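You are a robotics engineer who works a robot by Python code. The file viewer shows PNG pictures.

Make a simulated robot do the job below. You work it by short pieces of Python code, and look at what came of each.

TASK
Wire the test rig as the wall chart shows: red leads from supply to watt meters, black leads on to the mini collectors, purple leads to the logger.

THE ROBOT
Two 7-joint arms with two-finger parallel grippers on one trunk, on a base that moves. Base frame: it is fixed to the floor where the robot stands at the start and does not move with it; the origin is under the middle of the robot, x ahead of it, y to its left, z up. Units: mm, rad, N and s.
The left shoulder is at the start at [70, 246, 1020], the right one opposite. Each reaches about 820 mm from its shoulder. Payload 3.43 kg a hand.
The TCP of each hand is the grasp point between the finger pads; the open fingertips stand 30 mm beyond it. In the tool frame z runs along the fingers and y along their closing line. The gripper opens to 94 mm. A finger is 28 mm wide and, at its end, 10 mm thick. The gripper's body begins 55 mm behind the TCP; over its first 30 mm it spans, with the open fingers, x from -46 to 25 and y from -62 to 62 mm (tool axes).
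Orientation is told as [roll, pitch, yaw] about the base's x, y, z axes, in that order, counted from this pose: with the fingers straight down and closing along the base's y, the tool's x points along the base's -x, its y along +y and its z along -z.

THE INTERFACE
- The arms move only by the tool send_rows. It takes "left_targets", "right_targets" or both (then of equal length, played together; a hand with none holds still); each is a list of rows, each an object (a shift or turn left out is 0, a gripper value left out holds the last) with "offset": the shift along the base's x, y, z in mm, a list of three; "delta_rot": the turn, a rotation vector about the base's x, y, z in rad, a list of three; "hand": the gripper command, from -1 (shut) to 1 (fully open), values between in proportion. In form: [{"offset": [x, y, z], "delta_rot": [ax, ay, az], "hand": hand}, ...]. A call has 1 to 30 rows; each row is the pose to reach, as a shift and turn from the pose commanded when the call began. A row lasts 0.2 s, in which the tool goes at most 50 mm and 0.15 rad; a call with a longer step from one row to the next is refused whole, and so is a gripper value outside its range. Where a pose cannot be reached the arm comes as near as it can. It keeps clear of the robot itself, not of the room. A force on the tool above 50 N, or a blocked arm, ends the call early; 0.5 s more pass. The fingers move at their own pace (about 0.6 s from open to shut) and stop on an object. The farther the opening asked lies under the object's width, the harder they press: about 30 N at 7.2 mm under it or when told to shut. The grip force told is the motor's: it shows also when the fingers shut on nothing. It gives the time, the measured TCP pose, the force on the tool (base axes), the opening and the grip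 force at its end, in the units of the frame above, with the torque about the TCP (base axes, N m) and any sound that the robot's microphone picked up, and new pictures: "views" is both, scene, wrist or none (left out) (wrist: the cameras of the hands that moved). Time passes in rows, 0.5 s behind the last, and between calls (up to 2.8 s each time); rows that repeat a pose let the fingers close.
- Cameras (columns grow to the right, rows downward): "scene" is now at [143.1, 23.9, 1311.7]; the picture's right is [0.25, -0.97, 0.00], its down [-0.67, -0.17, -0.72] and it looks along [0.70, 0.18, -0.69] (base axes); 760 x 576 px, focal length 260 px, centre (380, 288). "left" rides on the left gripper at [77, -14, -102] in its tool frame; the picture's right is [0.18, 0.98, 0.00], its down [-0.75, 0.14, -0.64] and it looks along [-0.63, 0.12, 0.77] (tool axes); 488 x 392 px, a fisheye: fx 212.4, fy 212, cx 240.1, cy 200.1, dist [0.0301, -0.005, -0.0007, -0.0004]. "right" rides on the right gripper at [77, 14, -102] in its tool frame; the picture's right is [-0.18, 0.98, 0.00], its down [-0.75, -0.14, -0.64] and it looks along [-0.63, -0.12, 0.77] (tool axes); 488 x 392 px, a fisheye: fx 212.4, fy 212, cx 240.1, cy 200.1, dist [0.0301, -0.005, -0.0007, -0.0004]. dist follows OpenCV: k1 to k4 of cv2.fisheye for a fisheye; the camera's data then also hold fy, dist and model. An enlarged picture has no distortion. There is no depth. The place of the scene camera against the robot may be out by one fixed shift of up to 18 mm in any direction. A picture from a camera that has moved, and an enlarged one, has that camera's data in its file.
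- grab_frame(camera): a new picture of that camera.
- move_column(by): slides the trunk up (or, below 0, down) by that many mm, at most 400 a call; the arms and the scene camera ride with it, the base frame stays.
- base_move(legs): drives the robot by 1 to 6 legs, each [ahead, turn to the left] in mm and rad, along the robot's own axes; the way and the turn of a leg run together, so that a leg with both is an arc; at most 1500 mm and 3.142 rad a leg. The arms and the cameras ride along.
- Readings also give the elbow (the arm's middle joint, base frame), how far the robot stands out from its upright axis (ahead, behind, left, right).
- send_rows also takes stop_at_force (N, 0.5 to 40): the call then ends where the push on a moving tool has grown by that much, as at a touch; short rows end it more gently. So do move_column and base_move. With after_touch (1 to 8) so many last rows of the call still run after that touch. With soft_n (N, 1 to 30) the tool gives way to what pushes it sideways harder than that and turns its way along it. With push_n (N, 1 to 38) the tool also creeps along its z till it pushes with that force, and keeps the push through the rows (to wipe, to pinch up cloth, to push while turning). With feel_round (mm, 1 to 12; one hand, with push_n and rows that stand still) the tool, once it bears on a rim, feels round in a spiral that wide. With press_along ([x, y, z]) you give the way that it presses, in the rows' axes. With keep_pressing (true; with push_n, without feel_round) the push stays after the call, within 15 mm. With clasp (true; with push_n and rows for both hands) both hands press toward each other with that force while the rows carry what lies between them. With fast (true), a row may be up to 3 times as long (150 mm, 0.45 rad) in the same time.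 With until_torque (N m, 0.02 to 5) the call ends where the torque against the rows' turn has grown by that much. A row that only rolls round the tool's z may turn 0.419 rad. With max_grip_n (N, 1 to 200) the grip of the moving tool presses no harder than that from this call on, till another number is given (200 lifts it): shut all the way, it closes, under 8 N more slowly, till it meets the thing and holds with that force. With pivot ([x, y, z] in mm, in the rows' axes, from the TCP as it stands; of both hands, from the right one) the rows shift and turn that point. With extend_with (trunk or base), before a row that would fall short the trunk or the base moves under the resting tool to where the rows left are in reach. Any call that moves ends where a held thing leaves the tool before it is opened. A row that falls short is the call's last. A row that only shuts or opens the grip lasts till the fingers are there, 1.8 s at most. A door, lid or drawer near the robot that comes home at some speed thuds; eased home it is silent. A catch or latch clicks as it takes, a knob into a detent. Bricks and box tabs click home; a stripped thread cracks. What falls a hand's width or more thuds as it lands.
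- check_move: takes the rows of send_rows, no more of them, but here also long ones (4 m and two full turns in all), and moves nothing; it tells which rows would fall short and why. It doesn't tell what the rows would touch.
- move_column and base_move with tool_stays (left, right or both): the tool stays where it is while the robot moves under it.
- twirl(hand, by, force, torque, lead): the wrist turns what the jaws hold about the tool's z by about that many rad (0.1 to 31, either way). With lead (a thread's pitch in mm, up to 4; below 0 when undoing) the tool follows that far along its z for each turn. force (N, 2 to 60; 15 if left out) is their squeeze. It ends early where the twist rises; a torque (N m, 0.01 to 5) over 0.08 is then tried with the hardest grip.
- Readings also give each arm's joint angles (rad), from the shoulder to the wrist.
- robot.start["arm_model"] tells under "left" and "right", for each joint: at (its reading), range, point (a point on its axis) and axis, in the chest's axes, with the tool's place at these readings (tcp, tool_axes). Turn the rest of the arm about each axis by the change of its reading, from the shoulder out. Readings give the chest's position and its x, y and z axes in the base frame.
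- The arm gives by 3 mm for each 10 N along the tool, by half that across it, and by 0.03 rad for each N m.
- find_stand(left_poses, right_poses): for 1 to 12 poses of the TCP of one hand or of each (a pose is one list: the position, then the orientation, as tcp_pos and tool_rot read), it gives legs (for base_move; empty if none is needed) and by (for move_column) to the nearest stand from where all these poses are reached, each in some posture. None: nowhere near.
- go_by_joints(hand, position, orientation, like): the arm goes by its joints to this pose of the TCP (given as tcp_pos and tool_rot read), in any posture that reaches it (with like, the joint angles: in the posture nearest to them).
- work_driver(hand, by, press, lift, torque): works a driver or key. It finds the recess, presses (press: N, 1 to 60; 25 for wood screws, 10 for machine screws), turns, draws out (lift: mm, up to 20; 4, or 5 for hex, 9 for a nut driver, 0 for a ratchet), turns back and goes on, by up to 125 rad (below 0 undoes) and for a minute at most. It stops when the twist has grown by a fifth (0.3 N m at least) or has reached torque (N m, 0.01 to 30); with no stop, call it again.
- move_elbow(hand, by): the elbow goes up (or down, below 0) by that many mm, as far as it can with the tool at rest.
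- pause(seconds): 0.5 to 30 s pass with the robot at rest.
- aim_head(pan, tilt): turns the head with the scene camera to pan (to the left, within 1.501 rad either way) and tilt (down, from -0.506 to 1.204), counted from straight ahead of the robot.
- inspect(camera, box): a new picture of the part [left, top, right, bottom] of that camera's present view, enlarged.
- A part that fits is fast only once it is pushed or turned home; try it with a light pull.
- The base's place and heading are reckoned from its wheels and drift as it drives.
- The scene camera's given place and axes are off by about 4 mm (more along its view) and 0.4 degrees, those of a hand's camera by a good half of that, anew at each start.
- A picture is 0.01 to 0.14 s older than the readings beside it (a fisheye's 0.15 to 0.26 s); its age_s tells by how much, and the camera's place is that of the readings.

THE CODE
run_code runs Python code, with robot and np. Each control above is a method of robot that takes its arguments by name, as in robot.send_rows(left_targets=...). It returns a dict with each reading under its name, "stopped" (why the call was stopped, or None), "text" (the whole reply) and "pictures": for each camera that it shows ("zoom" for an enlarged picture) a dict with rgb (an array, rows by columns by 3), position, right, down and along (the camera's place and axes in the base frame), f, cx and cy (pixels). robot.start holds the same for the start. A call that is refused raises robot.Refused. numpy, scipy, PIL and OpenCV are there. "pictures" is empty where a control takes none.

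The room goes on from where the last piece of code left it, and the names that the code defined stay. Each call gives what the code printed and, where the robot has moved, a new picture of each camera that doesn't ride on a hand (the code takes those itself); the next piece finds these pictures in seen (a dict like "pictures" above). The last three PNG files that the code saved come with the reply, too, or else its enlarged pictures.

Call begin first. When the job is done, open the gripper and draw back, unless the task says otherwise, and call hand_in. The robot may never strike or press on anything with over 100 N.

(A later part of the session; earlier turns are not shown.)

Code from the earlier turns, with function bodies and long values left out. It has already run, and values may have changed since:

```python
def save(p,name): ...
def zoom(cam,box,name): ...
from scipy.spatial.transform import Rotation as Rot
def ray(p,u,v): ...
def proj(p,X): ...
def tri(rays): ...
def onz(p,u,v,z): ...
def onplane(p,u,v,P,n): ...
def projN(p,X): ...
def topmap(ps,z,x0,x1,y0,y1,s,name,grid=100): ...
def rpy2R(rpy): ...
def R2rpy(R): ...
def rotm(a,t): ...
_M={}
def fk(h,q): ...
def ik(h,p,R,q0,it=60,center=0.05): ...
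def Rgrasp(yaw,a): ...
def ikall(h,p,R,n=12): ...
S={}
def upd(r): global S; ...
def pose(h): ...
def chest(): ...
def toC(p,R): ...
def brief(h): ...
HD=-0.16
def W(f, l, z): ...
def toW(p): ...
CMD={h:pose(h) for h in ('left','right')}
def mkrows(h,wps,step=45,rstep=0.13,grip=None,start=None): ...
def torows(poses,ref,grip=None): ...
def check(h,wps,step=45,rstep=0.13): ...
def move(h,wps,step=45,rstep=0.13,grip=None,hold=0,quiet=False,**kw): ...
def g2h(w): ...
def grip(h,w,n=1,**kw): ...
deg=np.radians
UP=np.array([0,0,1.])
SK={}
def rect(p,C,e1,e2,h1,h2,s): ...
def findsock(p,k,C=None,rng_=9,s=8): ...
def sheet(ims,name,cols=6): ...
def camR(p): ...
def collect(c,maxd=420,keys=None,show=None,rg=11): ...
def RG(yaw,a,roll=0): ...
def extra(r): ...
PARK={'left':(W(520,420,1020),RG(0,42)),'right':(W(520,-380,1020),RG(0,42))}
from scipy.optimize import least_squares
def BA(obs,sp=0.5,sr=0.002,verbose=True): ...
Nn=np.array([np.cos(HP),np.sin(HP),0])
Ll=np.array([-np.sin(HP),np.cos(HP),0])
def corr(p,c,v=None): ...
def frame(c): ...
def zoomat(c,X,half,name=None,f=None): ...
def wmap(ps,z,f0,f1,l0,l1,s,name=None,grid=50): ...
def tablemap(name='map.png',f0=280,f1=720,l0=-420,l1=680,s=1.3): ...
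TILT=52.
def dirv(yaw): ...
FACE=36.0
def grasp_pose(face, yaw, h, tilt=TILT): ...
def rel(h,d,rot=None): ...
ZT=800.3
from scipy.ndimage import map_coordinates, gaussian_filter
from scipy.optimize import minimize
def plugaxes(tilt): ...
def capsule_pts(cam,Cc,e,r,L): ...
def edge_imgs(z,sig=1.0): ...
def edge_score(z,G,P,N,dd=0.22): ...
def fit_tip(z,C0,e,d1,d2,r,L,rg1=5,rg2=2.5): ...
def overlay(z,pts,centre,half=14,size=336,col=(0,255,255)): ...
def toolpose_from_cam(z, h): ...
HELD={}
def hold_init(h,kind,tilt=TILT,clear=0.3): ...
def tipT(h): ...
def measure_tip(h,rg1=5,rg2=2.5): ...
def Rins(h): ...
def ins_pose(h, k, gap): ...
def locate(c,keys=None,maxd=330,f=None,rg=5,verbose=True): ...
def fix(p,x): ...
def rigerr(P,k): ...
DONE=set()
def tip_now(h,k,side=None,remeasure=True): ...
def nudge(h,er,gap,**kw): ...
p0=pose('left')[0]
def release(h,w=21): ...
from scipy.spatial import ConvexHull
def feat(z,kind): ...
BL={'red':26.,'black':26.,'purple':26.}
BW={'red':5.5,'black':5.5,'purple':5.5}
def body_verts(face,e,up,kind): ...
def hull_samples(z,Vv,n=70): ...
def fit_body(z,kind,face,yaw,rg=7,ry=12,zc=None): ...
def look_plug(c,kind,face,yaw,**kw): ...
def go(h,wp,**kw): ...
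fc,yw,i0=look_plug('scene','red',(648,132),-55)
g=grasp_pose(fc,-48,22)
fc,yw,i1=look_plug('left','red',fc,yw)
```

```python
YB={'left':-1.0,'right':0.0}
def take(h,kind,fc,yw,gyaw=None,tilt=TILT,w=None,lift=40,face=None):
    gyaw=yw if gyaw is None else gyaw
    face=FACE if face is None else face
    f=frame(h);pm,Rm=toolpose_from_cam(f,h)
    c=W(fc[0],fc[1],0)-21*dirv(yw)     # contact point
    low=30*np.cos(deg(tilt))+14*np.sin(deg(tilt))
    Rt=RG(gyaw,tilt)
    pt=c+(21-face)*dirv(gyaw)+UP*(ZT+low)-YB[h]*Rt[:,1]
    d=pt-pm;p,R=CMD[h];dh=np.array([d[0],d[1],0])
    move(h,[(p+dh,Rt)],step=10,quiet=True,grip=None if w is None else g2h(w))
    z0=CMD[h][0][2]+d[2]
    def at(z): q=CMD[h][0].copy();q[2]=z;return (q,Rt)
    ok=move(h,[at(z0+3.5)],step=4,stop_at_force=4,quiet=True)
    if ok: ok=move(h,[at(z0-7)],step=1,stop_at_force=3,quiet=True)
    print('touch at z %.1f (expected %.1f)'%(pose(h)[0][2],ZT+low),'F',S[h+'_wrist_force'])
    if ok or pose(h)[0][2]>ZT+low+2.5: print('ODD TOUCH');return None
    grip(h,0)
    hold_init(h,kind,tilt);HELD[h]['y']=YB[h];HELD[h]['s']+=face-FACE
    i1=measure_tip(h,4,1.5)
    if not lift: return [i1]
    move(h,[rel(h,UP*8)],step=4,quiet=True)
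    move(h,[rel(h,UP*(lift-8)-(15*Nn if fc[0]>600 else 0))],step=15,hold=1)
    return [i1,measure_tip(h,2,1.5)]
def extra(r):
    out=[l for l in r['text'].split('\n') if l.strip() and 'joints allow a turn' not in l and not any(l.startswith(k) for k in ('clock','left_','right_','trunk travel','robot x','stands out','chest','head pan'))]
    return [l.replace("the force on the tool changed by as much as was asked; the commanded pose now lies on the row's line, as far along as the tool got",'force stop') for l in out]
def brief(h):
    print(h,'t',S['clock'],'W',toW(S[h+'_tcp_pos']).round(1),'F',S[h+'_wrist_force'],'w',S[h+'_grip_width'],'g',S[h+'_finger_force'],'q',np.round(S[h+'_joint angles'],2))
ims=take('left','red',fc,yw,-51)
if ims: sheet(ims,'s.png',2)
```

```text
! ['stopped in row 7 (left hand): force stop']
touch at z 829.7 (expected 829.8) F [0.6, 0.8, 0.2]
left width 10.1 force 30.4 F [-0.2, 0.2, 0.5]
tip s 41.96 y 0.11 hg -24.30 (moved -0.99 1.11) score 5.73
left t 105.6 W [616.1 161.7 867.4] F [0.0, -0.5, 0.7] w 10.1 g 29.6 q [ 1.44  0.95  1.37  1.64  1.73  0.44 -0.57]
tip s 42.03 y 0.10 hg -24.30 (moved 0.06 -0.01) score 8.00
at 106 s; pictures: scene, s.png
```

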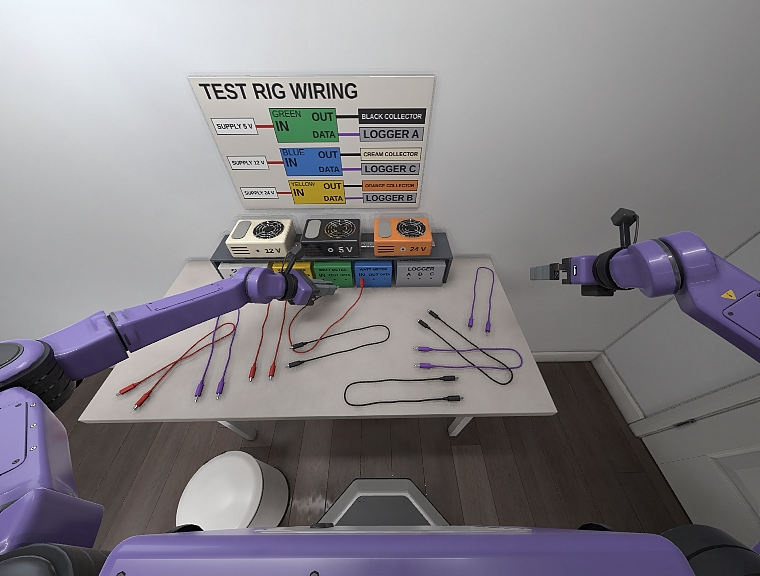

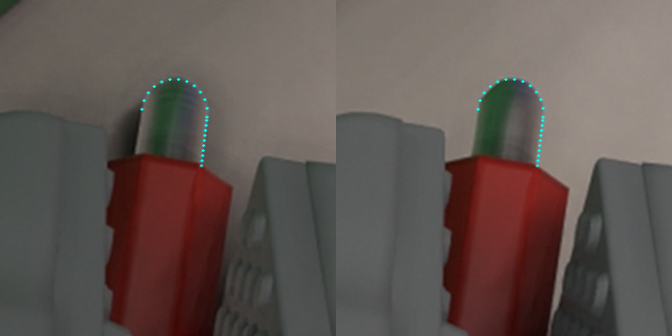

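```python
go('left',[(W(590,230,885),RG(-25,TILT)),(W(590,390,875),RG(0,TILT)),ins_pose('left','S12',25)],step=25,rstep=0.1,hold=2)
er=tip_now('left','S12','scene')
```

```text
left t 108.8 W [597.6 396.7 864.6] F [-0.4, 1.3, -0.3] w 10.1 g 29.9 q [1.46 1.35 1.31 1.83 0.43 0.63 0.95]
tip s 41.80 y 0.24 hg -24.30 (moved -0.23 0.14) score 5.18
left fix [-0.37 -0.75  0.15  1.66 -0.15 -1.32] inliers ['S5', 'S12', 'S24', 'Yin', 'Yout', 'Ydata', 'Gin'] out []
own cam: tip centre err (n,l,z) [-29.66  -0.87   0.08]
scene fix [ 0.05  0.08 -0.    0.39  0.44  0.34] inliers ['S5', 'S12', 'S24', 'Yin', 'Yout', 'Ydata', 'Gin', 'Gout', 'Gdata', 'Bout', 'Bdata', 'LA', 'LB', 'LC', 'cream', 'black', 'orange'] out []
side: depth change 3.12 miss 0.85 score 3.17 err [-27.56  -1.53  -2.29]
at 109 s; pictures: scene, s.png
```

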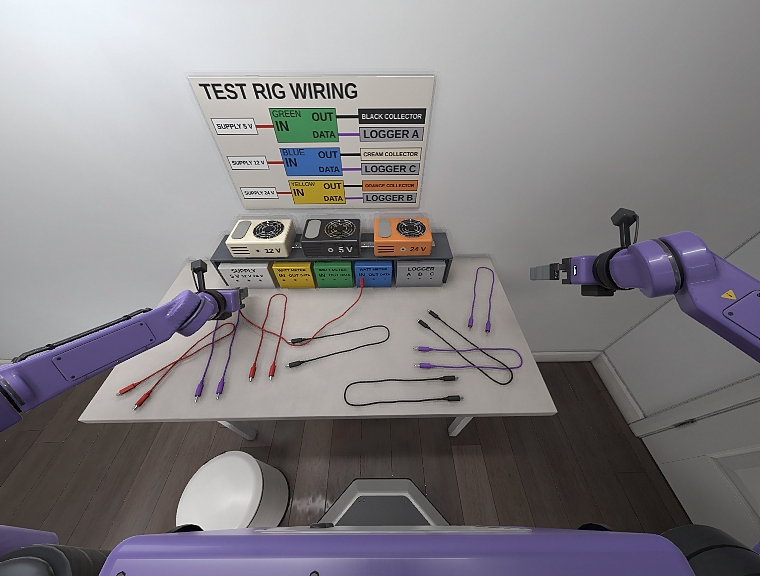

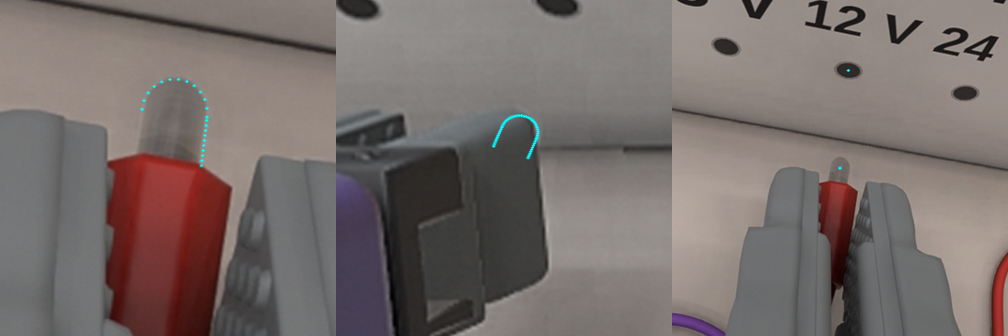

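```python
DZ=0.3   # the pin lies this much lower than the hand camera's estimate (from the side view)
def tiperr(h,k,verbose=False):
    f=frame(h);x,_=locate(h,f=f,verbose=verbose)
    if x is None: return None,None
    ff=fix(f,x);p,R=toolpose_from_cam(ff,h);Cc=p+R@tipT(h)
    z=fix(zoomat(h,Cc,50,None,f),x)
    er=rigerr(Cc,k)-[0,0,DZ];print('  tip err',er)
    return er,overlay(z,[SK[k],Cc],Cc-4*Nn,half=26,size=300)
def insert(h,k,er=None,F=14,auto=True):
    H=HELD[h];ims=[]
    if er is None: er,_=tiperr(h,k)
    nudge(h,er,3,quiet=True)
    for i in range(3):
        er,im=tiperr(h,k)
        if er is None: return False
        if np.hypot(er[1],er[2])<0.45: break
        nudge(h,er,2.5,quiet=True)
    ims.append(im)
    dist=-er[0]+H['pl']-H['r']
    move(h,[rel(h,Nn*(dist+7))],step=1.0,stop_at_force=F,quiet=True)
    snap='snap' in S['text'] or 'click' in S['text']
    brief(h)
    er,im=tiperr(h,k);ims.append(im)
    good=snap and er is not None and er[0]>H['pl']-H['r']-0.8
    print('snap',snap,'good',good)
    if good and auto:
        release(h);DONE.add(k)
        z=zoomat(h,SK[k]-10*Nn,50);ims.append(overlay(z,[],SK[k]-10*Nn,half=45,size=300))
    sheet([i for i in ims if i is not None],'s.png',len(ims))
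    return good
insert('left','S12')
```

```text
tip err [-29.66  -0.87  -0.22]
  tip err [-5.82 -1.28 -0.08]
  tip err [-4.75 -0.54 -0.34]
  tip err [-5.38  0.75  0.64]
  ! ['heard: snap', 'stopped in row 20 (left hand): force stop']
left t 116.8 W [635.8 398.4 863.8] F [-6.4, 1.0, 1.7] w 10.1 g 30.3 q [1.42 1.24 1.36 1.67 0.54 0.6  0.87]
  tip err [ 6.89 -0.31 -0.59]
snap True good True
left width 21.0 force 0.0 F [0.2, -0.5, -0.1]
left t 120.1 W [597.5 400.1 923.8] F [0.0, -0.4, -0.2] w 21.0 g 0.1 q [1.55 1.42 1.37 1.9  0.62 0.73 0.72]
at 120 s; pictures: scene, s.png
```

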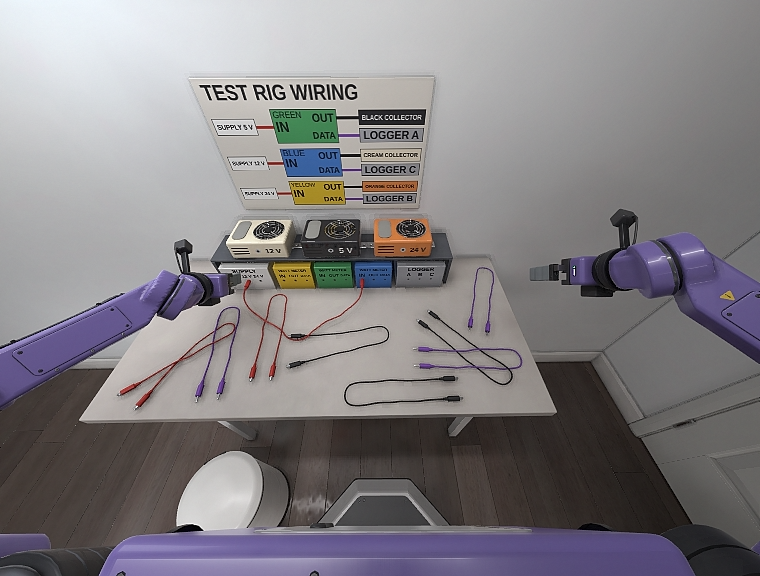

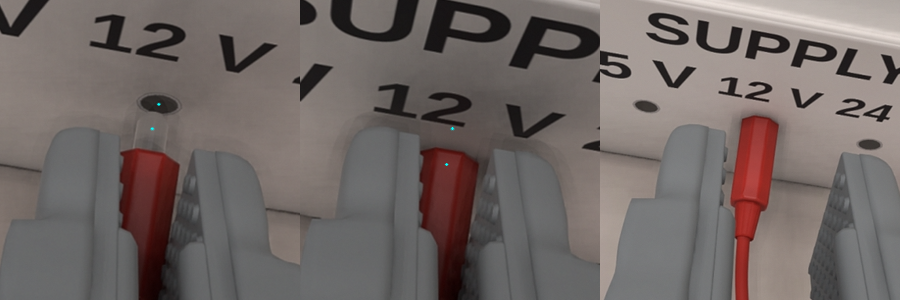

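```python
def simpath(h,q0,wps,start):
    poses=mkrows(h,wps,40,0.1,start=start);q=np.array(q0,float);worst=9;werr=0;Q=[]
    for p,R in poses:
        q,e,mg,P=ik(h,*toC(p,R),q,it=16,center=0.01);worst=min(worst,mg);werr=max(werr,e);Q.append(q)
    return round(worst,2),round(werr,1),q
g=grasp_pose((386,313),180,22)
o=ikall('left',*toC(*g),24)
seenq=[]
for a,q,P in o:
    if any(np.abs(q-s).max()<0.6 for s in seenq): continue
    seenq.append(q)
    for sg in (1,-1):
        wp=[(W(440,313,900),RG(180,TILT)),(W(480,313,900),RG(sg*90,TILT)),(W(560,300,890),RG(0,TILT)),(W(600,294,865),RG(0,TILT))]
        print(round(a,2),q,P[3].round(0),'via',sg*90,simpath('left',q,wp,g))
```

```text
0.81 [ 1.94  0.48  0.39  1.33  0.15 -2.06  0.91] [324. 370.  69.] via 90 (np.float64(0.27), np.float64(0.0), array([ 2.06,  0.93,  0.56,  1.93, -2.59, -0.75, -1.12]))
0.81 [ 1.94  0.48  0.39  1.33  0.15 -2.06  0.91] [324. 370.  69.] via -90 (np.float64(0.38), np.float64(0.0), array([1.93, 1.02, 0.73, 1.93, 0.19, 0.79, 1.47]))
0.42 [1.99 0.32 0.17 1.33 2.16 1.96 2.59] [335. 331.  86.] via 90 (np.float64(0.35), np.float64(0.0), array([2.23, 0.64, 0.26, 1.93, 0.03, 0.66, 2.13]))
0.42 [1.99 0.32 0.17 1.33 2.16 1.96 2.59] [335. 331.  86.] via -90 (np.float64(0.03), np.float64(701.1), array([-0.24, -0.37,  2.54,  2.37,  2.83, -1.15,  2.86]))
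at 120 s; pictures: none, as the robot has not moved
```

```python
def joints_to(h,p,R,like):
    upd(robot.go_by_joints(hand=h,position=[float(x) for x in p],orientation=[float(x) for x in R2rpy(R)],like=[float(x) for x in like]))
    ex=extra(S)
    if ex: print('  !',ex)
    CMD[h]=(np.array(p,float),R);brief(h)
def solve(h,p,R,q0):
    q,e,mg,P=ik(h,*toC(p,R),q0);print('ik',q,round(e,1),round(mg,2));return q
move('left',[(W(520,400,1040),RG(0,30))],quiet=True)
fc,yw,i0=look_plug('scene','red',(386,313),182)
pR=(W(440,330,1030),RG(180,40))
joints_to('left',*pR,solve('left',*pR,[1.94,0.48,0.39,1.33,0.15,-2.06,0.91]))
g=grasp_pose(fc,yw,22)
go('left',[(g[0]+[0,0,40],g[1]),g],grip=g2h(28),hold=2,step=35)
fc,yw,i1=look_plug('left','red',fc,yw)
sheet([i0,i1],'s.png',2)
```

```text
plug face [385.45 313.27] yaw 184.3 score 0.53
ik [ 2.5   0.34  0.09  1.48  0.42 -2.15  0.81] 0.0 0.47
left t 126.4 W [ 439.2  328.7 1030.4] F [-0.1, 0.0, 0.5] w 21.0 g 0.1 q [ 2.5   0.31  0.06  1.48  0.43 -2.14  0.78]
left t 128.3 W [421.4 316.3 850.4] F [0.3, -0.2, -0.5] w 28.1 g 0.0 q [ 2.    0.28  0.09  1.33  0.4  -1.94  0.7 ]
plug face [391.63 311.33] yaw 184.3 score 0.77
at 128 s; pictures: scene, s.png
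```

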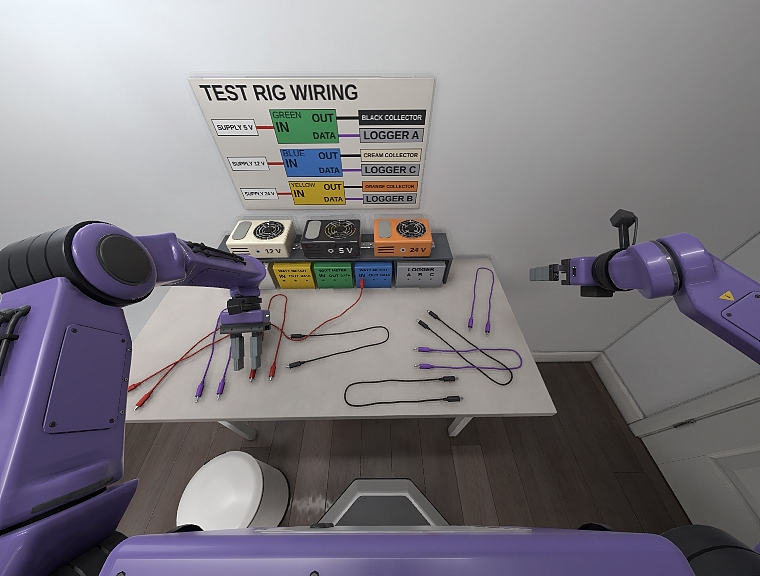

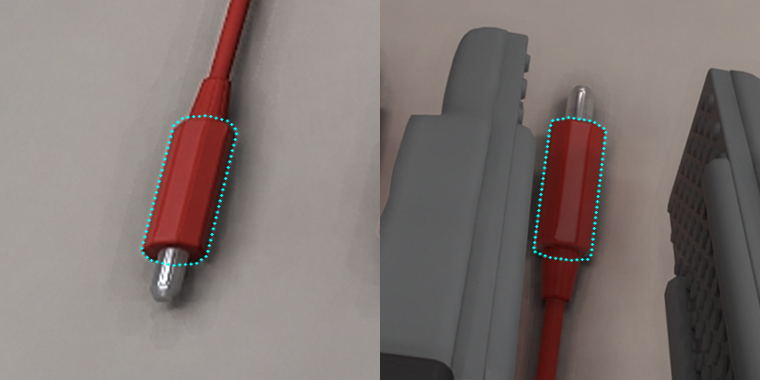

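```python
ims=take('left','red',fc,yw)
if ims: sheet(ims,'s.png',2)
wp=[(W(440,310,900),RG(200,TILT)),(W(460,280,905),RG(270,TILT)),(W(530,280,895),RG(340,TILT)),(W(570,294,880),RG(0,TILT)),ins_pose('left','Yin',25)]
print(check('left',wp))
```

```text
! ['stopped in row 6 (left hand): force stop']
touch at z 830.0 (expected 829.8) F [0.3, 0.2, 0.5]
left width 10.0 force 29.9 F [0.4, -0.7, 0.1]
tip s 44.18 y -1.02 hg -24.30 (moved 1.23 -0.02) score 4.46
left t 134.6 W [423.6 314.  869.8] F [0.0, -0.6, 0.6] w 9.9 g 29.6 q [ 2.05  0.27  0.08  1.35  0.43 -1.98  0.72]
tip s 44.20 y -0.82 hg -24.30 (moved 0.01 0.20) score 7.56
every row is in reach
at 135 s; pictures: scene, s.png
```

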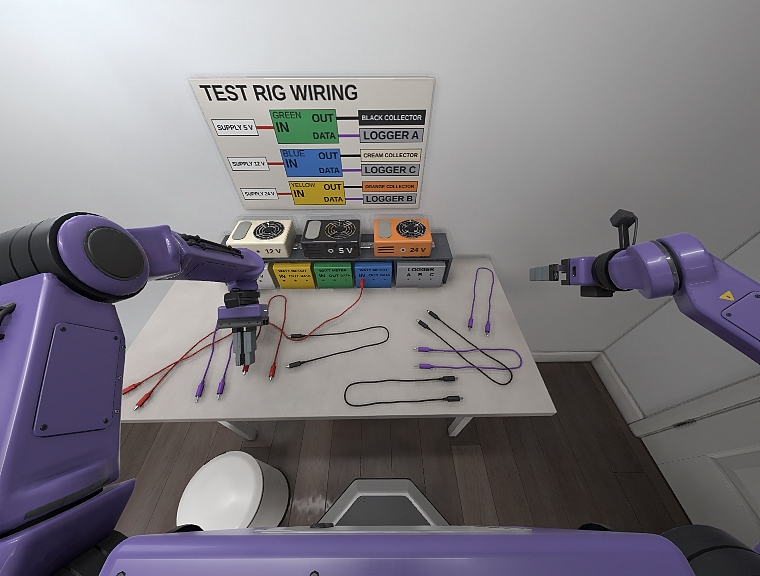

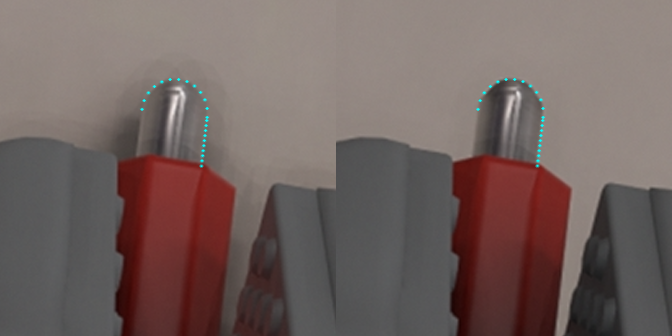

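```python
go('left',wp,step=25,rstep=0.11,hold=2)
er=tip_now('left','Yin')
```

```text
! ['left hand out of reach, approached as far as the arm can: row 3 (row 3: joint 5 at its end (1 is at the shoulder); short by 5.0 mm and 0.052 rad)']
left t 142.0 W [555.  287.1 885.8] F [0.2, -0.7, -0.3] w 10.0 g 29.8 q [ 2.35 -0.19 -0.28  2.12  2.86 -0.9   0.78]
tip s 44.30 y -0.50 hg -24.30 (moved 0.10 0.33) score 9.54
left fix [-2.32  0.19 -0.09 -1.12  2.03  0.57] inliers ['S5', 'S24', 'Yin', 'Yout', 'Ydata', 'Gin', 'Gout', 'Gdata'] out []
own cam: tip centre err (n,l,z) [-73.22 -10.15  21.57]
at 142 s; pictures: scene, s.png
```

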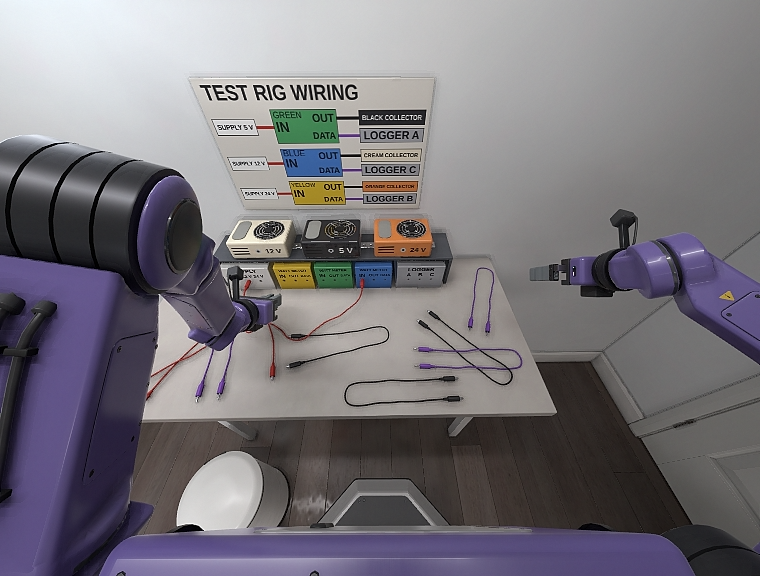

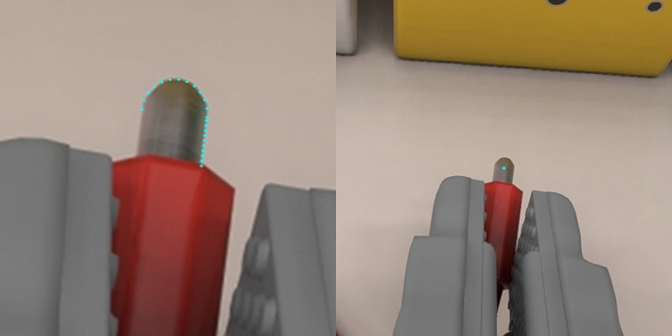

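```python
def jpath(h,q0,q1,n=10):
    c,Rc=chest()
    for t in np.linspace(0,1,n+1):
        q=np.array(q0)*(1-t)+np.array(q1)*t;p,R,P,A=fk(h,q);R=Rc@R;zt=R[:,2]
        print('%.1f'%t,toW(c+Rc@p).round(0),'yaw %.0f tilt %.0f'%(np.degrees(np.arctan2(zt[1],zt[0])-HD),np.degrees(np.arccos(-zt[2]))),'y-slope %.0f'%np.degrees(np.arcsin(R[2,1])),'wrist',toW(c+Rc@P[5]).round(0))
pT=(W(530,290,905),RG(0,TILT))
q1=solve('left',*pT,[1.93,1.02,0.73,1.93,0.19,0.79,1.47])
jpath('left',S['left_joint angles'],q1)
```

```text
ik [1.95 1.32 0.85 2.24 0.17 1.   1.18] 0.0 0.27
0.0 [554. 288. 886.] yaw -8 tilt 52 y-slope -0 wrist [ 406.  308. 1003.]
0.1 [505. 252. 826.] yaw -21 tilt 39 y-slope 9 wrist [393. 294. 974.]
0.2 [457. 215. 791.] yaw -40 tilt 31 y-slope 16 wrist [381. 278. 954.]
0.3 [419. 183. 776.] yaw -60 tilt 28 y-slope 21 wrist [373. 261. 943.]
0.4 [395. 160. 773.] yaw -73 tilt 28 y-slope 24 wrist [368. 246. 940.]
0.5 [388. 147. 778.] yaw -76 tilt 29 y-slope 24 wrist [366. 235. 945.]
0.6 [399. 146. 788.] yaw -70 tilt 28 y-slope 21 wrist [368. 231. 955.]
0.7 [425. 157. 804.] yaw -55 tilt 29 y-slope 17 wrist [372. 234. 969.]
0.8 [462. 183. 827.] yaw -36 tilt 34 y-slope 11 wrist [377. 245. 986.]
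0.9 [500. 227. 861.] yaw -17 tilt 41 y-slope 4 wrist [ 380.  264. 1004.]
1.0 [530. 290. 905.] yaw -0 tilt 52 y-slope -0 wrist [ 380.  290. 1022.]
at 142 s; pictures: none, as the robot has not moved
```

```python
def plan_joint(h,q0,q1,P0,N=5,zmin=890,wp_=1/25,sub=4):
    c,Rc=chest();m=_M[h];q0=np.array(q0,float);q1=np.array(q1,float)
    R0_=Rc@fk(h,q1)[1]
    def res(x):
        Q=np.vstack([q0,x.reshape(-1,7),q1]);out=[]
        for i in range(N):
            for t in np.arange(1,sub+1)/sub:
                q=Q[i]*(1-t)+Q[i+1]*t;p,R,P,A=fk(h,q);p=c+Rc@p;R=Rc@R
                out+=list((p-P0)*wp_)+[max(0,zmin-p[2])/3]+list(Rot.from_matrix(R@R0_.T).as_rotvec()/0.6)
        out+=list(np.diff(Q,axis=0).ravel()*2.0)
        Qi=Q[1:-1];out+=list((np.maximum(0,m['rg'][:,0]+0.2-Qi)+np.maximum(0,Qi-m['rg'][:,1]+0.2)).ravel()*30)
        return np.array(out)
    x0=np.array([q0+(q1-q0)*i/N for i in range(1,N)]).ravel()
    x=least_squares(res,x0,max_nfev=60).x
    return np.vstack([q0,x.reshape(-1,7),q1])
Q=plan_joint('left',S['left_joint angles'],q1,W(530,290,910),N=6)
print(Q)
for i in range(len(Q)-1): jpath('left',Q[i],Q[i+1],2)
```

```text
[[ 2.35 -0.19 -0.28  2.12  2.86 -0.9   0.78]
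 [ 2.58  0.01 -0.23  2.19  2.44 -0.56  0.85]
 [ 2.61  0.32 -0.11  2.08  1.93 -0.16  0.94]
 [ 2.63  0.68  0.06  2.08  1.34  0.24  1.06]
 [ 2.54  1.02  0.26  2.14  0.83  0.61  1.13]
 [ 2.3   1.24  0.53  2.21  0.44  0.87  1.16]
 [ 1.95  1.32  0.85  2.24  0.17  1.    1.18]]
0.0 [554. 288. 886.] yaw -8 tilt 52 y-slope -0 wrist [ 406.  308. 1003.]
0.5 [541. 292. 901.] yaw -10 tilt 47 y-slope 4 wrist [ 403.  315. 1030.]
1.0 [526. 292. 917.] yaw -12 tilt 43 y-slope 6 wrist [ 399.  319. 1055.]
0.0 [526. 292. 917.] yaw -12 tilt 43 y-slope 6 wrist [ 399.  319. 1055.]
0.5 [527. 288. 911.] yaw -17 tilt 39 y-slope 8 wrist [ 413.  322. 1059.]
1.0 [535. 294. 913.] yaw -18 tilt 36 y-slope 8 wrist [ 428.  328. 1066.]
0.0 [535. 294. 913.] yaw -18 tilt 36 y-slope 8 wrist [ 428.  328. 1066.]
0.5 [528. 289. 908.] yaw -20 tilt 34 y-slope 8 wrist [ 428.  325. 1066.]
1.0 [534. 293. 915.] yaw -17 tilt 35 y-slope 7 wrist [ 429.  325. 1070.]
0.0 [534. 293. 915.] yaw -17 tilt 35 y-slope 7 wrist [ 429.  325. 1070.]
0.5 [529. 288. 908.] yaw -15 tilt 36 y-slope 6 wrist [ 421.  318. 1061.]
1.0 [533. 294. 913.] yaw -10 tilt 40 y-slope 4 wrist [ 413.  315. 1059.]
0.0 [533. 294. 913.] yaw -10 tilt 40 y-slope 4 wrist [ 413.  315. 1059.]
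0.5 [531. 287. 909.] yaw -8 tilt 43 y-slope 3 wrist [ 403.  305. 1048.]
1.0 [531. 293. 913.] yaw -4 tilt 47 y-slope 2 wrist [ 393.  302. 1043.]
0.0 [531. 293. 913.] yaw -4 tilt 47 y-slope 2 wrist [ 393.  302. 1043.]
0.5 [531. 288. 907.] yaw -2 tilt 49 y-slope 1 wrist [ 387.  294. 1032.]
1.0 [530. 290. 905.] yaw -0 tilt 52 y-slope -0 wrist [ 380.  290. 1022.]
at 142 s; pictures: none, as the robot has not moved
```

```python
def run_joint(h,Q):
    for q in Q[1:]:
        c,Rc=chest();p,R,_,_=fk(h,q)
        joints_to(h,c+Rc@p,Rc@R,q)
        if np.abs(np.array(S[h+'_joint angles'])-q).max()>0.5: print('posture differs');return False
    return True
if run_joint('left',Q):
    go('left',[(W(570,294,880),RG(0,TILT)),ins_pose('left','Yin',25)],step=25,hold=2)
    er=tip_now('left','Yin')
```

```text
left t 143.2 W [526.5 290.9 916.7] F [-0.8, -0.5, -0.1] w 10.0 g 29.9 q [ 2.59  0.03 -0.22  2.19  2.44 -0.54  0.83]
left t 144.5 W [534.5 295.  913.1] F [-0.7, 0.5, -0.5] w 10.0 g 30.2 q [ 2.62  0.35 -0.09  2.08  1.89 -0.13  0.94]
left t 146.0 W [533.4 293.1 915.9] F [0.2, -0.5, -0.3] w 10.0 g 30.0 q [2.62 0.71 0.08 2.08 1.33 0.27 1.03]
left t 147.2 W [532.  293.3 912.5] F [-0.1, -0.2, 0.5] w 10.0 g 30.1 q [2.53 1.04 0.28 2.14 0.83 0.62 1.11]
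left t 148.4 W [530.9 293.  913.5] F [-0.6, 1.1, -0.7] w 10.0 g 29.6 q [2.3  1.24 0.53 2.21 0.44 0.87 1.16]
left t 149.7 W [530.5 291.1 904.4] F [0.0, 1.2, 0.0] w 10.0 g 30.3 q [1.94 1.32 0.85 2.24 0.17 0.99 1.18]
left t 151.2 W [597.4 293.7 866. ] F [0.3, -0.4, 0.5] w 10.0 g 29.9 q [1.8  1.08 0.89 1.94 0.18 0.84 1.35]
tip s 44.06 y -0.58 hg -24.30 (moved -0.24 -0.08) score 7.08
left fix [-1.23 -0.57  1.43 -0.73  0.66 -0.61] inliers ['S5', 'S24', 'Yin', 'Yout', 'Ydata', 'Gin', 'Gout', 'Gdata'] out []
own cam: tip centre err (n,l,z) [-28.92  -0.89   1.14]
at 151 s; pictures: scene, s.png
```

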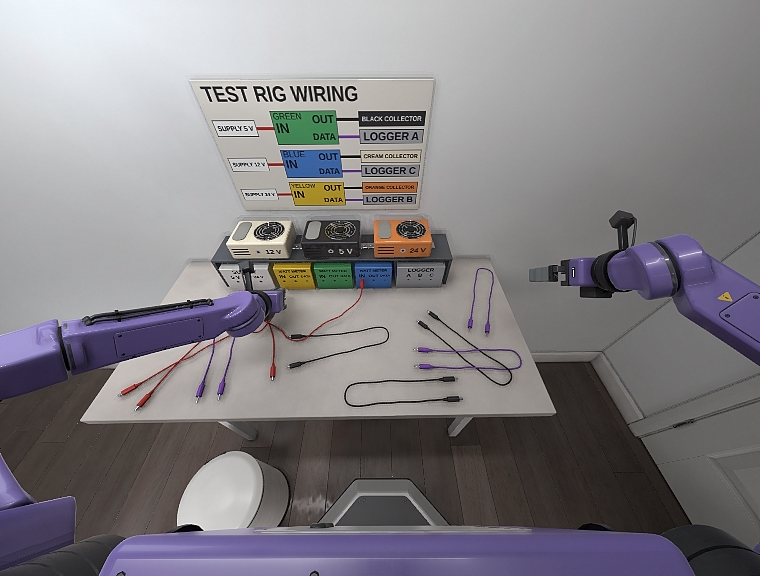

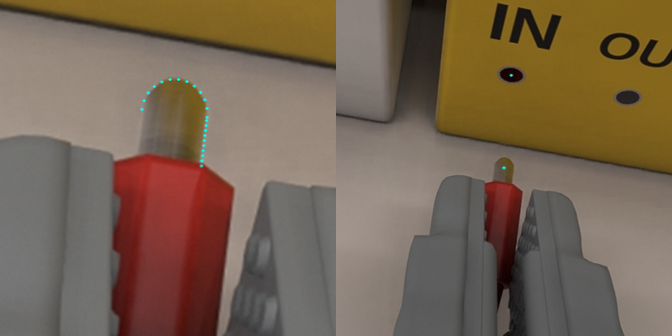

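```python
def insert(h,k,er=None,F=14,auto=True,tol=0.65):
    H=HELD[h];ims=[]
    if er is None: er,_=tiperr(h,k)
    nudge(h,er,3,quiet=True)
    for i in range(4):
        er,im=tiperr(h,k)
        if er is None: return False
        if np.hypot(er[1],er[2])<tol or i==3: break
        move(h,[rel(h,-0.75*(er[1]*Ll+er[2]*UP))],hold=1,quiet=True)
    ims.append(im)
    dist=-er[0]+H['pl']-H['r']
    move(h,[rel(h,Nn*(dist+7))],step=1.0,stop_at_force=F,quiet=True)
    snap='snap' in S['text'] or 'click' in S['text']
    brief(h)
    er,im=tiperr(h,k);ims.append(im)
    good=snap and er is not None and er[0]>H['pl']-H['r']-0.8
    print('snap',snap,'good',good)
    if good and auto:
        release(h);DONE.add(k)
        z=zoomat(h,SK[k]-10*Nn,50);ims.append(overlay(z,[],SK[k]-10*Nn,half=45,size=300))
    sheet([i for i in ims if i is not None],'s.png',len(ims))
    return good
if insert('left','Yin'):
    move('left',[(W(530,450,1040),RG(0,30))],quiet=True)
    ps=tablemap(f0=280,f1=720,l0=-20,l1=680,s=1.3)
```

```text
tip err [-28.92  -0.89   0.84]
  tip err [-9.42  0.22 -0.45]
  ! ['heard: snap', 'stopped in row 23 (left hand): force stop']
left t 157.3 W [634.9 293.2 864.2] F [-4.5, 2.5, -0.2] w 9.9 g 30.1 q [1.78 0.98 0.91 1.78 0.3  0.77 1.34]
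  tip err [ 7.18 -0.11 -0.62]
snap True good True
left width 20.8 force 0.1 F [-1.6, -0.8, 0.2]
left t 160.7 W [596.5 292.  922.3] F [-0.3, -0.2, 0.4] w 20.8 g 0.0 q [1.97 1.13 0.87 2.01 0.36 0.9  1.18]
at 162 s; pictures: scene, s.png, map.png
```

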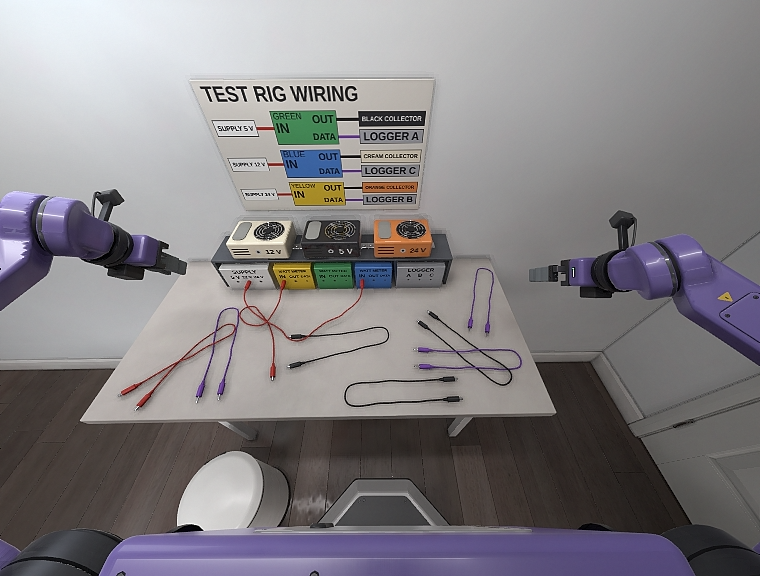

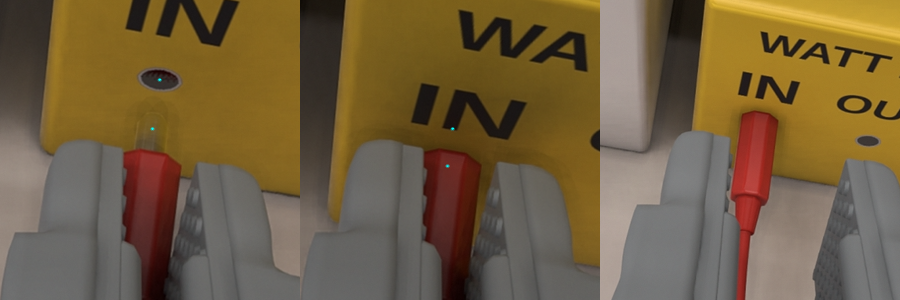

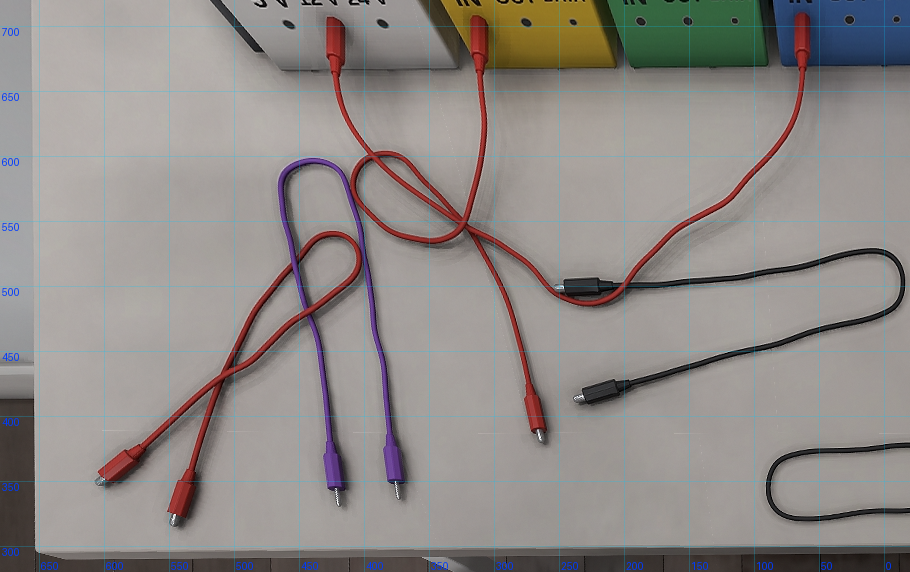

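```python
def plan_path(h,wps,like,N=8,sub=3,zmin=None,q0=None,start=None,wr=0.35,show=True):
    c,Rc=chest();m=_M[h];q0=np.array(S[h+'_joint angles'] if q0 is None else q0,float)
    start=start or CMD[h]
    q1,e,mg,_=ik(h,*toC(*wps[-1]),like)
    ref=[start]+mkrows(h,wps,4,0.02,start=start)
    idx=np.linspace(0,len(ref)-1,N*sub+1).round().astype(int);ref=[ref[i] for i in idx]
    def res(x):
        Q=np.vstack([q0,x.reshape(-1,7),q1]);out=[];Rs=[]
        for i in range(N):
            for j in range(1,sub+1):
                t=j/sub;q=Q[i]*(1-t)+Q[i+1]*t;p,R,P,A=fk(h,q);p=c+Rc@p;R=Rc@R;pr,Rr=ref[i*sub+j]
                out+=list((p-pr)/20)+[max(0,pr[2]-8-p[2])/4];Rs.append(R@Rr.T)
        out+=list(Rot.from_matrix(np.array(Rs)).as_rotvec().ravel()/wr)
        out+=list(np.diff(Q,axis=0).ravel()*2.0)
        Qi=Q[1:-1];out+=list((np.maximum(0,m['rg'][:,0]+0.25-Qi)+np.maximum(0,Qi-m['rg'][:,1]+0.25)).ravel()*30)
        return np.array(out)
    x0=np.array([q0+(q1-q0)*i/N for i in range(1,N)]).ravel()
    sol=least_squares(res,x0,max_nfev=40);Q=np.vstack([q0,sol.x.reshape(-1,7),q1])
    dp=0;dr=0;lowz=9999
    for i in range(N):
        for j in range(1,sub+1):
            t=j/sub;p,R,P,A=fk(h,Q[i]*(1-t)+Q[i+1]*t);p=c+Rc@p;R=Rc@R;pr,Rr=ref[i*sub+j]
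            dp=max(dp,np.linalg.norm(p-pr));dr=max(dr,np.linalg.norm(Rot.from_matrix(R@Rr.T).as_rotvec()));lowz=min(lowz,p[2])
    print('plan: end err %.1f margin %.2f, max dev %.0f mm %.0f deg, lowest %.0f, max step %.2f'%(e,mg,dp,np.degrees(dr),lowz,np.abs(np.diff(Q,axis=0)).max()))
    if show: print(Q)
    return Q,(e<2 and dp<40 and dr<0.6)
def run_joint(h,Q):
    for q in Q[1:]:
        c,Rc=chest();p,R,_,_=fk(h,q);p=c+Rc@p;R=Rc@R
        upd(robot.go_by_joints(hand=h,position=[float(x) for x in p],orientation=[float(x) for x in R2rpy(R)],like=[float(x) for x in q]))
        CMD[h]=(p,R);ex=extra(S)
        if ex: print('  !',ex)
        if S['stopped'] or np.abs(np.array(S[h+'_joint angles'])-q).max()>0.5 or np.linalg.norm(S[h+'_wrist_force'])>4: print('posture differs or force');brief(h);return False
    brief(h);return True
QSTD=[1.8,1.2,0.95,2.0,0.25,0.9,1.2];QREV=[1.94,0.48,0.39,1.33,0.15,-2.06,0.91]
fc,yw,i0=look_plug('scene','red',(390,266),194)
pR=(W(440,290,1030),RG(185,40))
joints_to('left',*pR,solve('left',*pR,QREV))
g=grasp_pose(fc+[4,-1],yw,22)
go('left',[(g[0]+[0,0,40],g[1]),g],grip=g2h(28),hold=2,step=35)
fc,yw,i1=look_plug('left','red',fc+[4,-1],yw)
sheet([i0,i1],'s.png',2)
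```

```text
plug face [388.47 265.15] yaw 192.5 score 0.50
ik [ 2.47  0.39  0.23  1.5   0.42 -2.15  1.01] 0.0 0.5
left t 166.8 W [ 438.7  290.7 1029.5] F [1.4, -0.4, -1.0] w 20.8 g 0.0 q [ 2.47  0.4   0.23  1.51  0.42 -2.14  1.02]
left t 168.5 W [428.6 271.1 852.1] F [-0.7, 0.0, -1.2] w 27.8 g 0.1 q [ 1.96  0.36  0.26  1.33  0.39 -1.93  0.91]
plug face [394.98 264.52] yaw 192.3 score 0.75
at 169 s; pictures: scene, s.png
```

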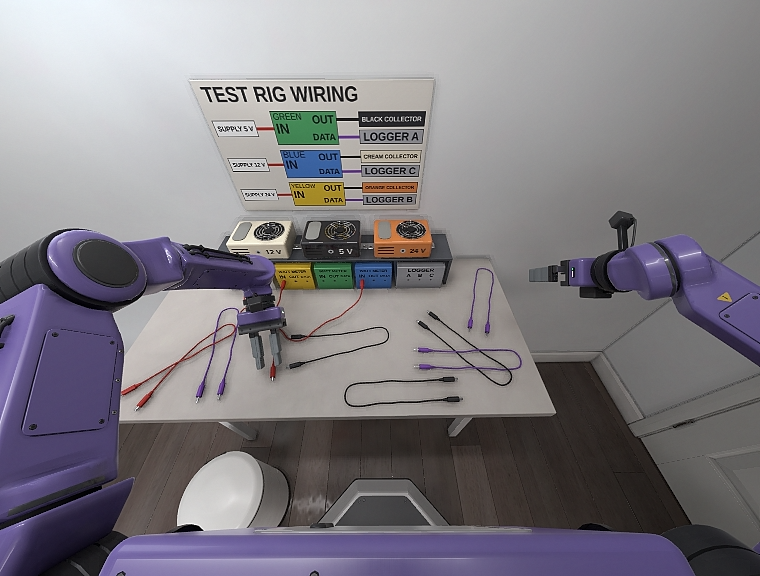

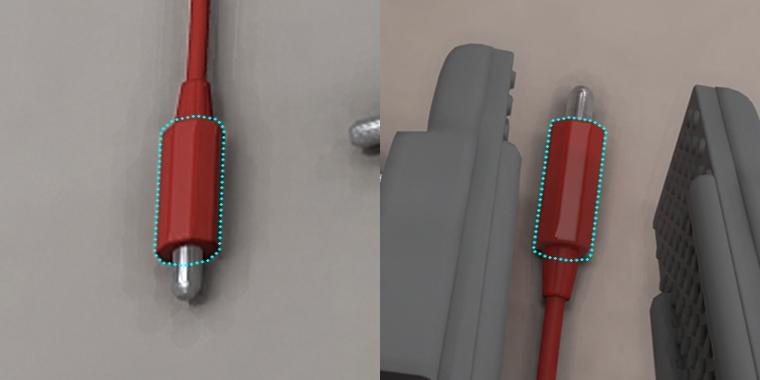

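```python
ims=take('left','red',fc,yw,w=24)
if ims:
    sheet(ims,'s.png',2)
    move('left',[rel('left',UP*35)],step=15,quiet=True)
    wp=[(W(460,280,910),RG(270,48)),(W(530,340,905),RG(0,TILT))]
    Q,ok=plan_path('left',wp,QSTD)
```

```text
! ['stopped in row 7 (left hand): force stop']
touch at z 829.8 (expected 829.8) F [0.9, 1.3, 0.5]
left width 9.8 force 29.6 F [-0.6, 0.8, 0.4]
tip s 43.79 y -0.90 hg -24.30 (moved 0.84 0.10) score 4.47
left t 175.3 W [427.3 272.1 869.5] F [-0.3, -0.9, -0.3] w 9.9 g 29.9 q [ 2.02  0.36  0.24  1.36  0.41 -1.96  0.93]
tip s 43.81 y -0.81 hg -24.30 (moved 0.02 0.09) score 8.14
plan: end err 0.0 margin 0.31, max dev 18 mm 8 deg, lowest 899, max step 0.87
[[ 2.11  0.37  0.23  1.4   0.46 -2.02  0.98]
 [ 2.18  0.47  0.16  1.46  0.53 -1.84  1.07]
 [ 2.27  0.57  0.09  1.56  0.57 -1.6   1.14]
 [ 2.4   0.67  0.    1.7   0.58 -1.32  1.19]
 [ 2.54  0.76 -0.09  1.85  0.59 -0.99  1.21]
 [ 2.69  0.87 -0.18  1.99  0.58 -0.62  1.2 ]
 [ 2.73  1.   -0.15  2.09  0.55 -0.15  1.14]
 [ 2.65  1.45  0.12  2.2   0.41  0.58  0.94]
 [ 1.83  1.49  0.98  2.2   0.27  0.87  1.01]]
at 176 s; pictures: scene, s.png
```

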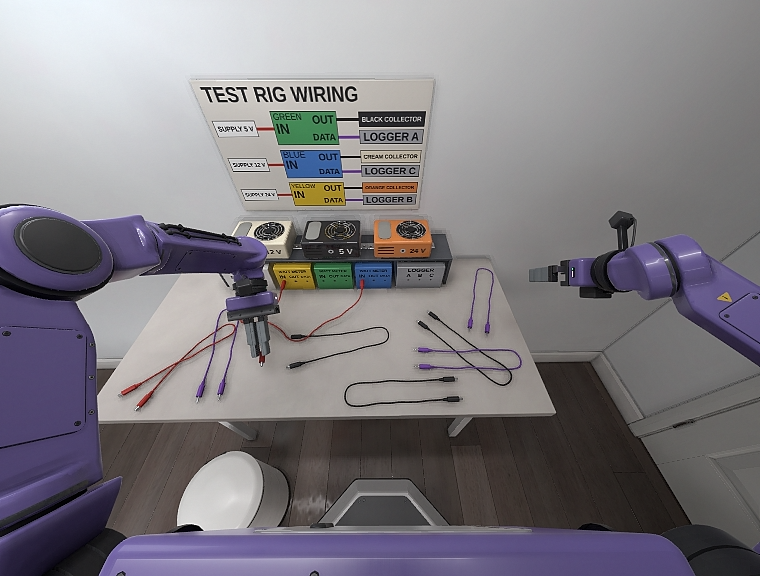

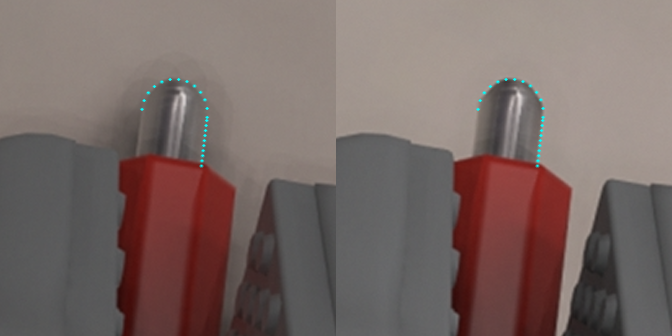

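```python
if run_joint('left',Q):
    go('left',[(W(570,364,885),RG(0,TILT)),ins_pose('left','S24',25)],step=25,hold=2)
    er=tip_now('left','S24')
```

```text
left t 187.2 W [530.2 340.9 904.4] F [0.1, -0.6, 1.0] w 9.9 g 29.5 q [2.11 1.47 0.7  2.2  0.28 0.86 1.04]
left t 189.0 W [596.7 361.9 864.3] F [0.8, -0.6, -0.3] w 9.9 g 30.0 q [1.94 1.22 0.75 1.89 0.3  0.65 1.27]
tip s 43.77 y -0.45 hg -24.30 (moved -0.05 0.37) score 5.74
left fix [-1.3  -0.13  1.41 -1.67 -1.3   0.11] inliers ['S5', 'S24', 'Yout', 'Ydata', 'Gin', 'Gout'] out []
own cam: tip centre err (n,l,z) [-29.8   -2.83   0.73]
at 189 s; pictures: scene, s.png
```

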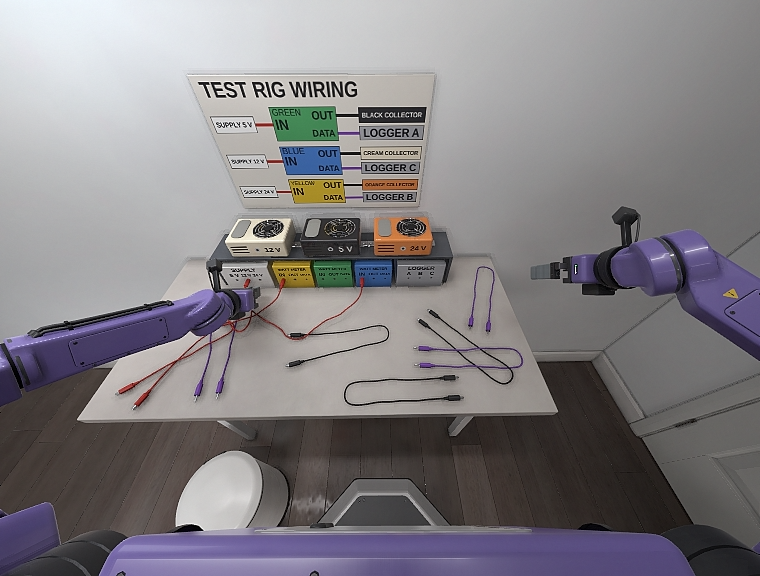

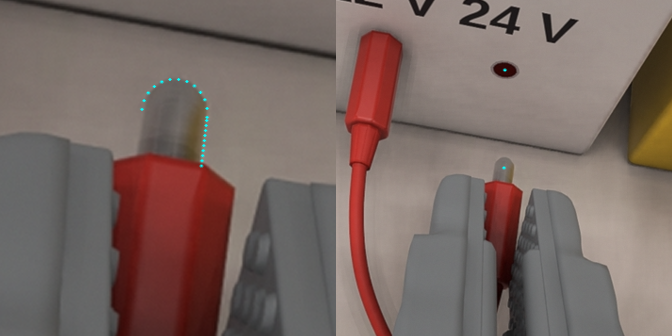

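```python
if insert('left','S24'):
    move('left',[(W(530,450,1040),RG(0,30))],quiet=True)
    ps=tablemap(f0=280,f1=720,l0=-20,l1=680,s=1.3)
print(S['chest position'],S['trunk travel left (down, up)'])
```

```text
tip err [-29.8   -2.83   0.44]
  tip err [-5.96  0.99 -0.07]
  tip err [-5.92  0.95  0.08]
  tip err [-5.76 -0.47 -0.22]
  ! ['heard: snap']
left t 196.0 W [634.1 364.2 864.5] F [-12.6, 1.7, -0.4] w 9.9 g 30.5 q [1.91 1.08 0.76 1.73 0.43 0.56 1.27]
  tip err [ 7.06 -0.35 -0.35]
snap True good True
left width 21.1 force 0.0 F [0.4, 0.1, -0.5]
left t 199.3 W [600.7 364.6 925.6] F [-0.3, -0.7, 0.8] w 21.1 g 0.2 q [2.17 1.25 0.68 1.94 0.56 0.7  1.02]
[125.2, 126.4, 1114.5] [-695.0, 145.0]
at 201 s; pictures: scene, s.png, map.png
```

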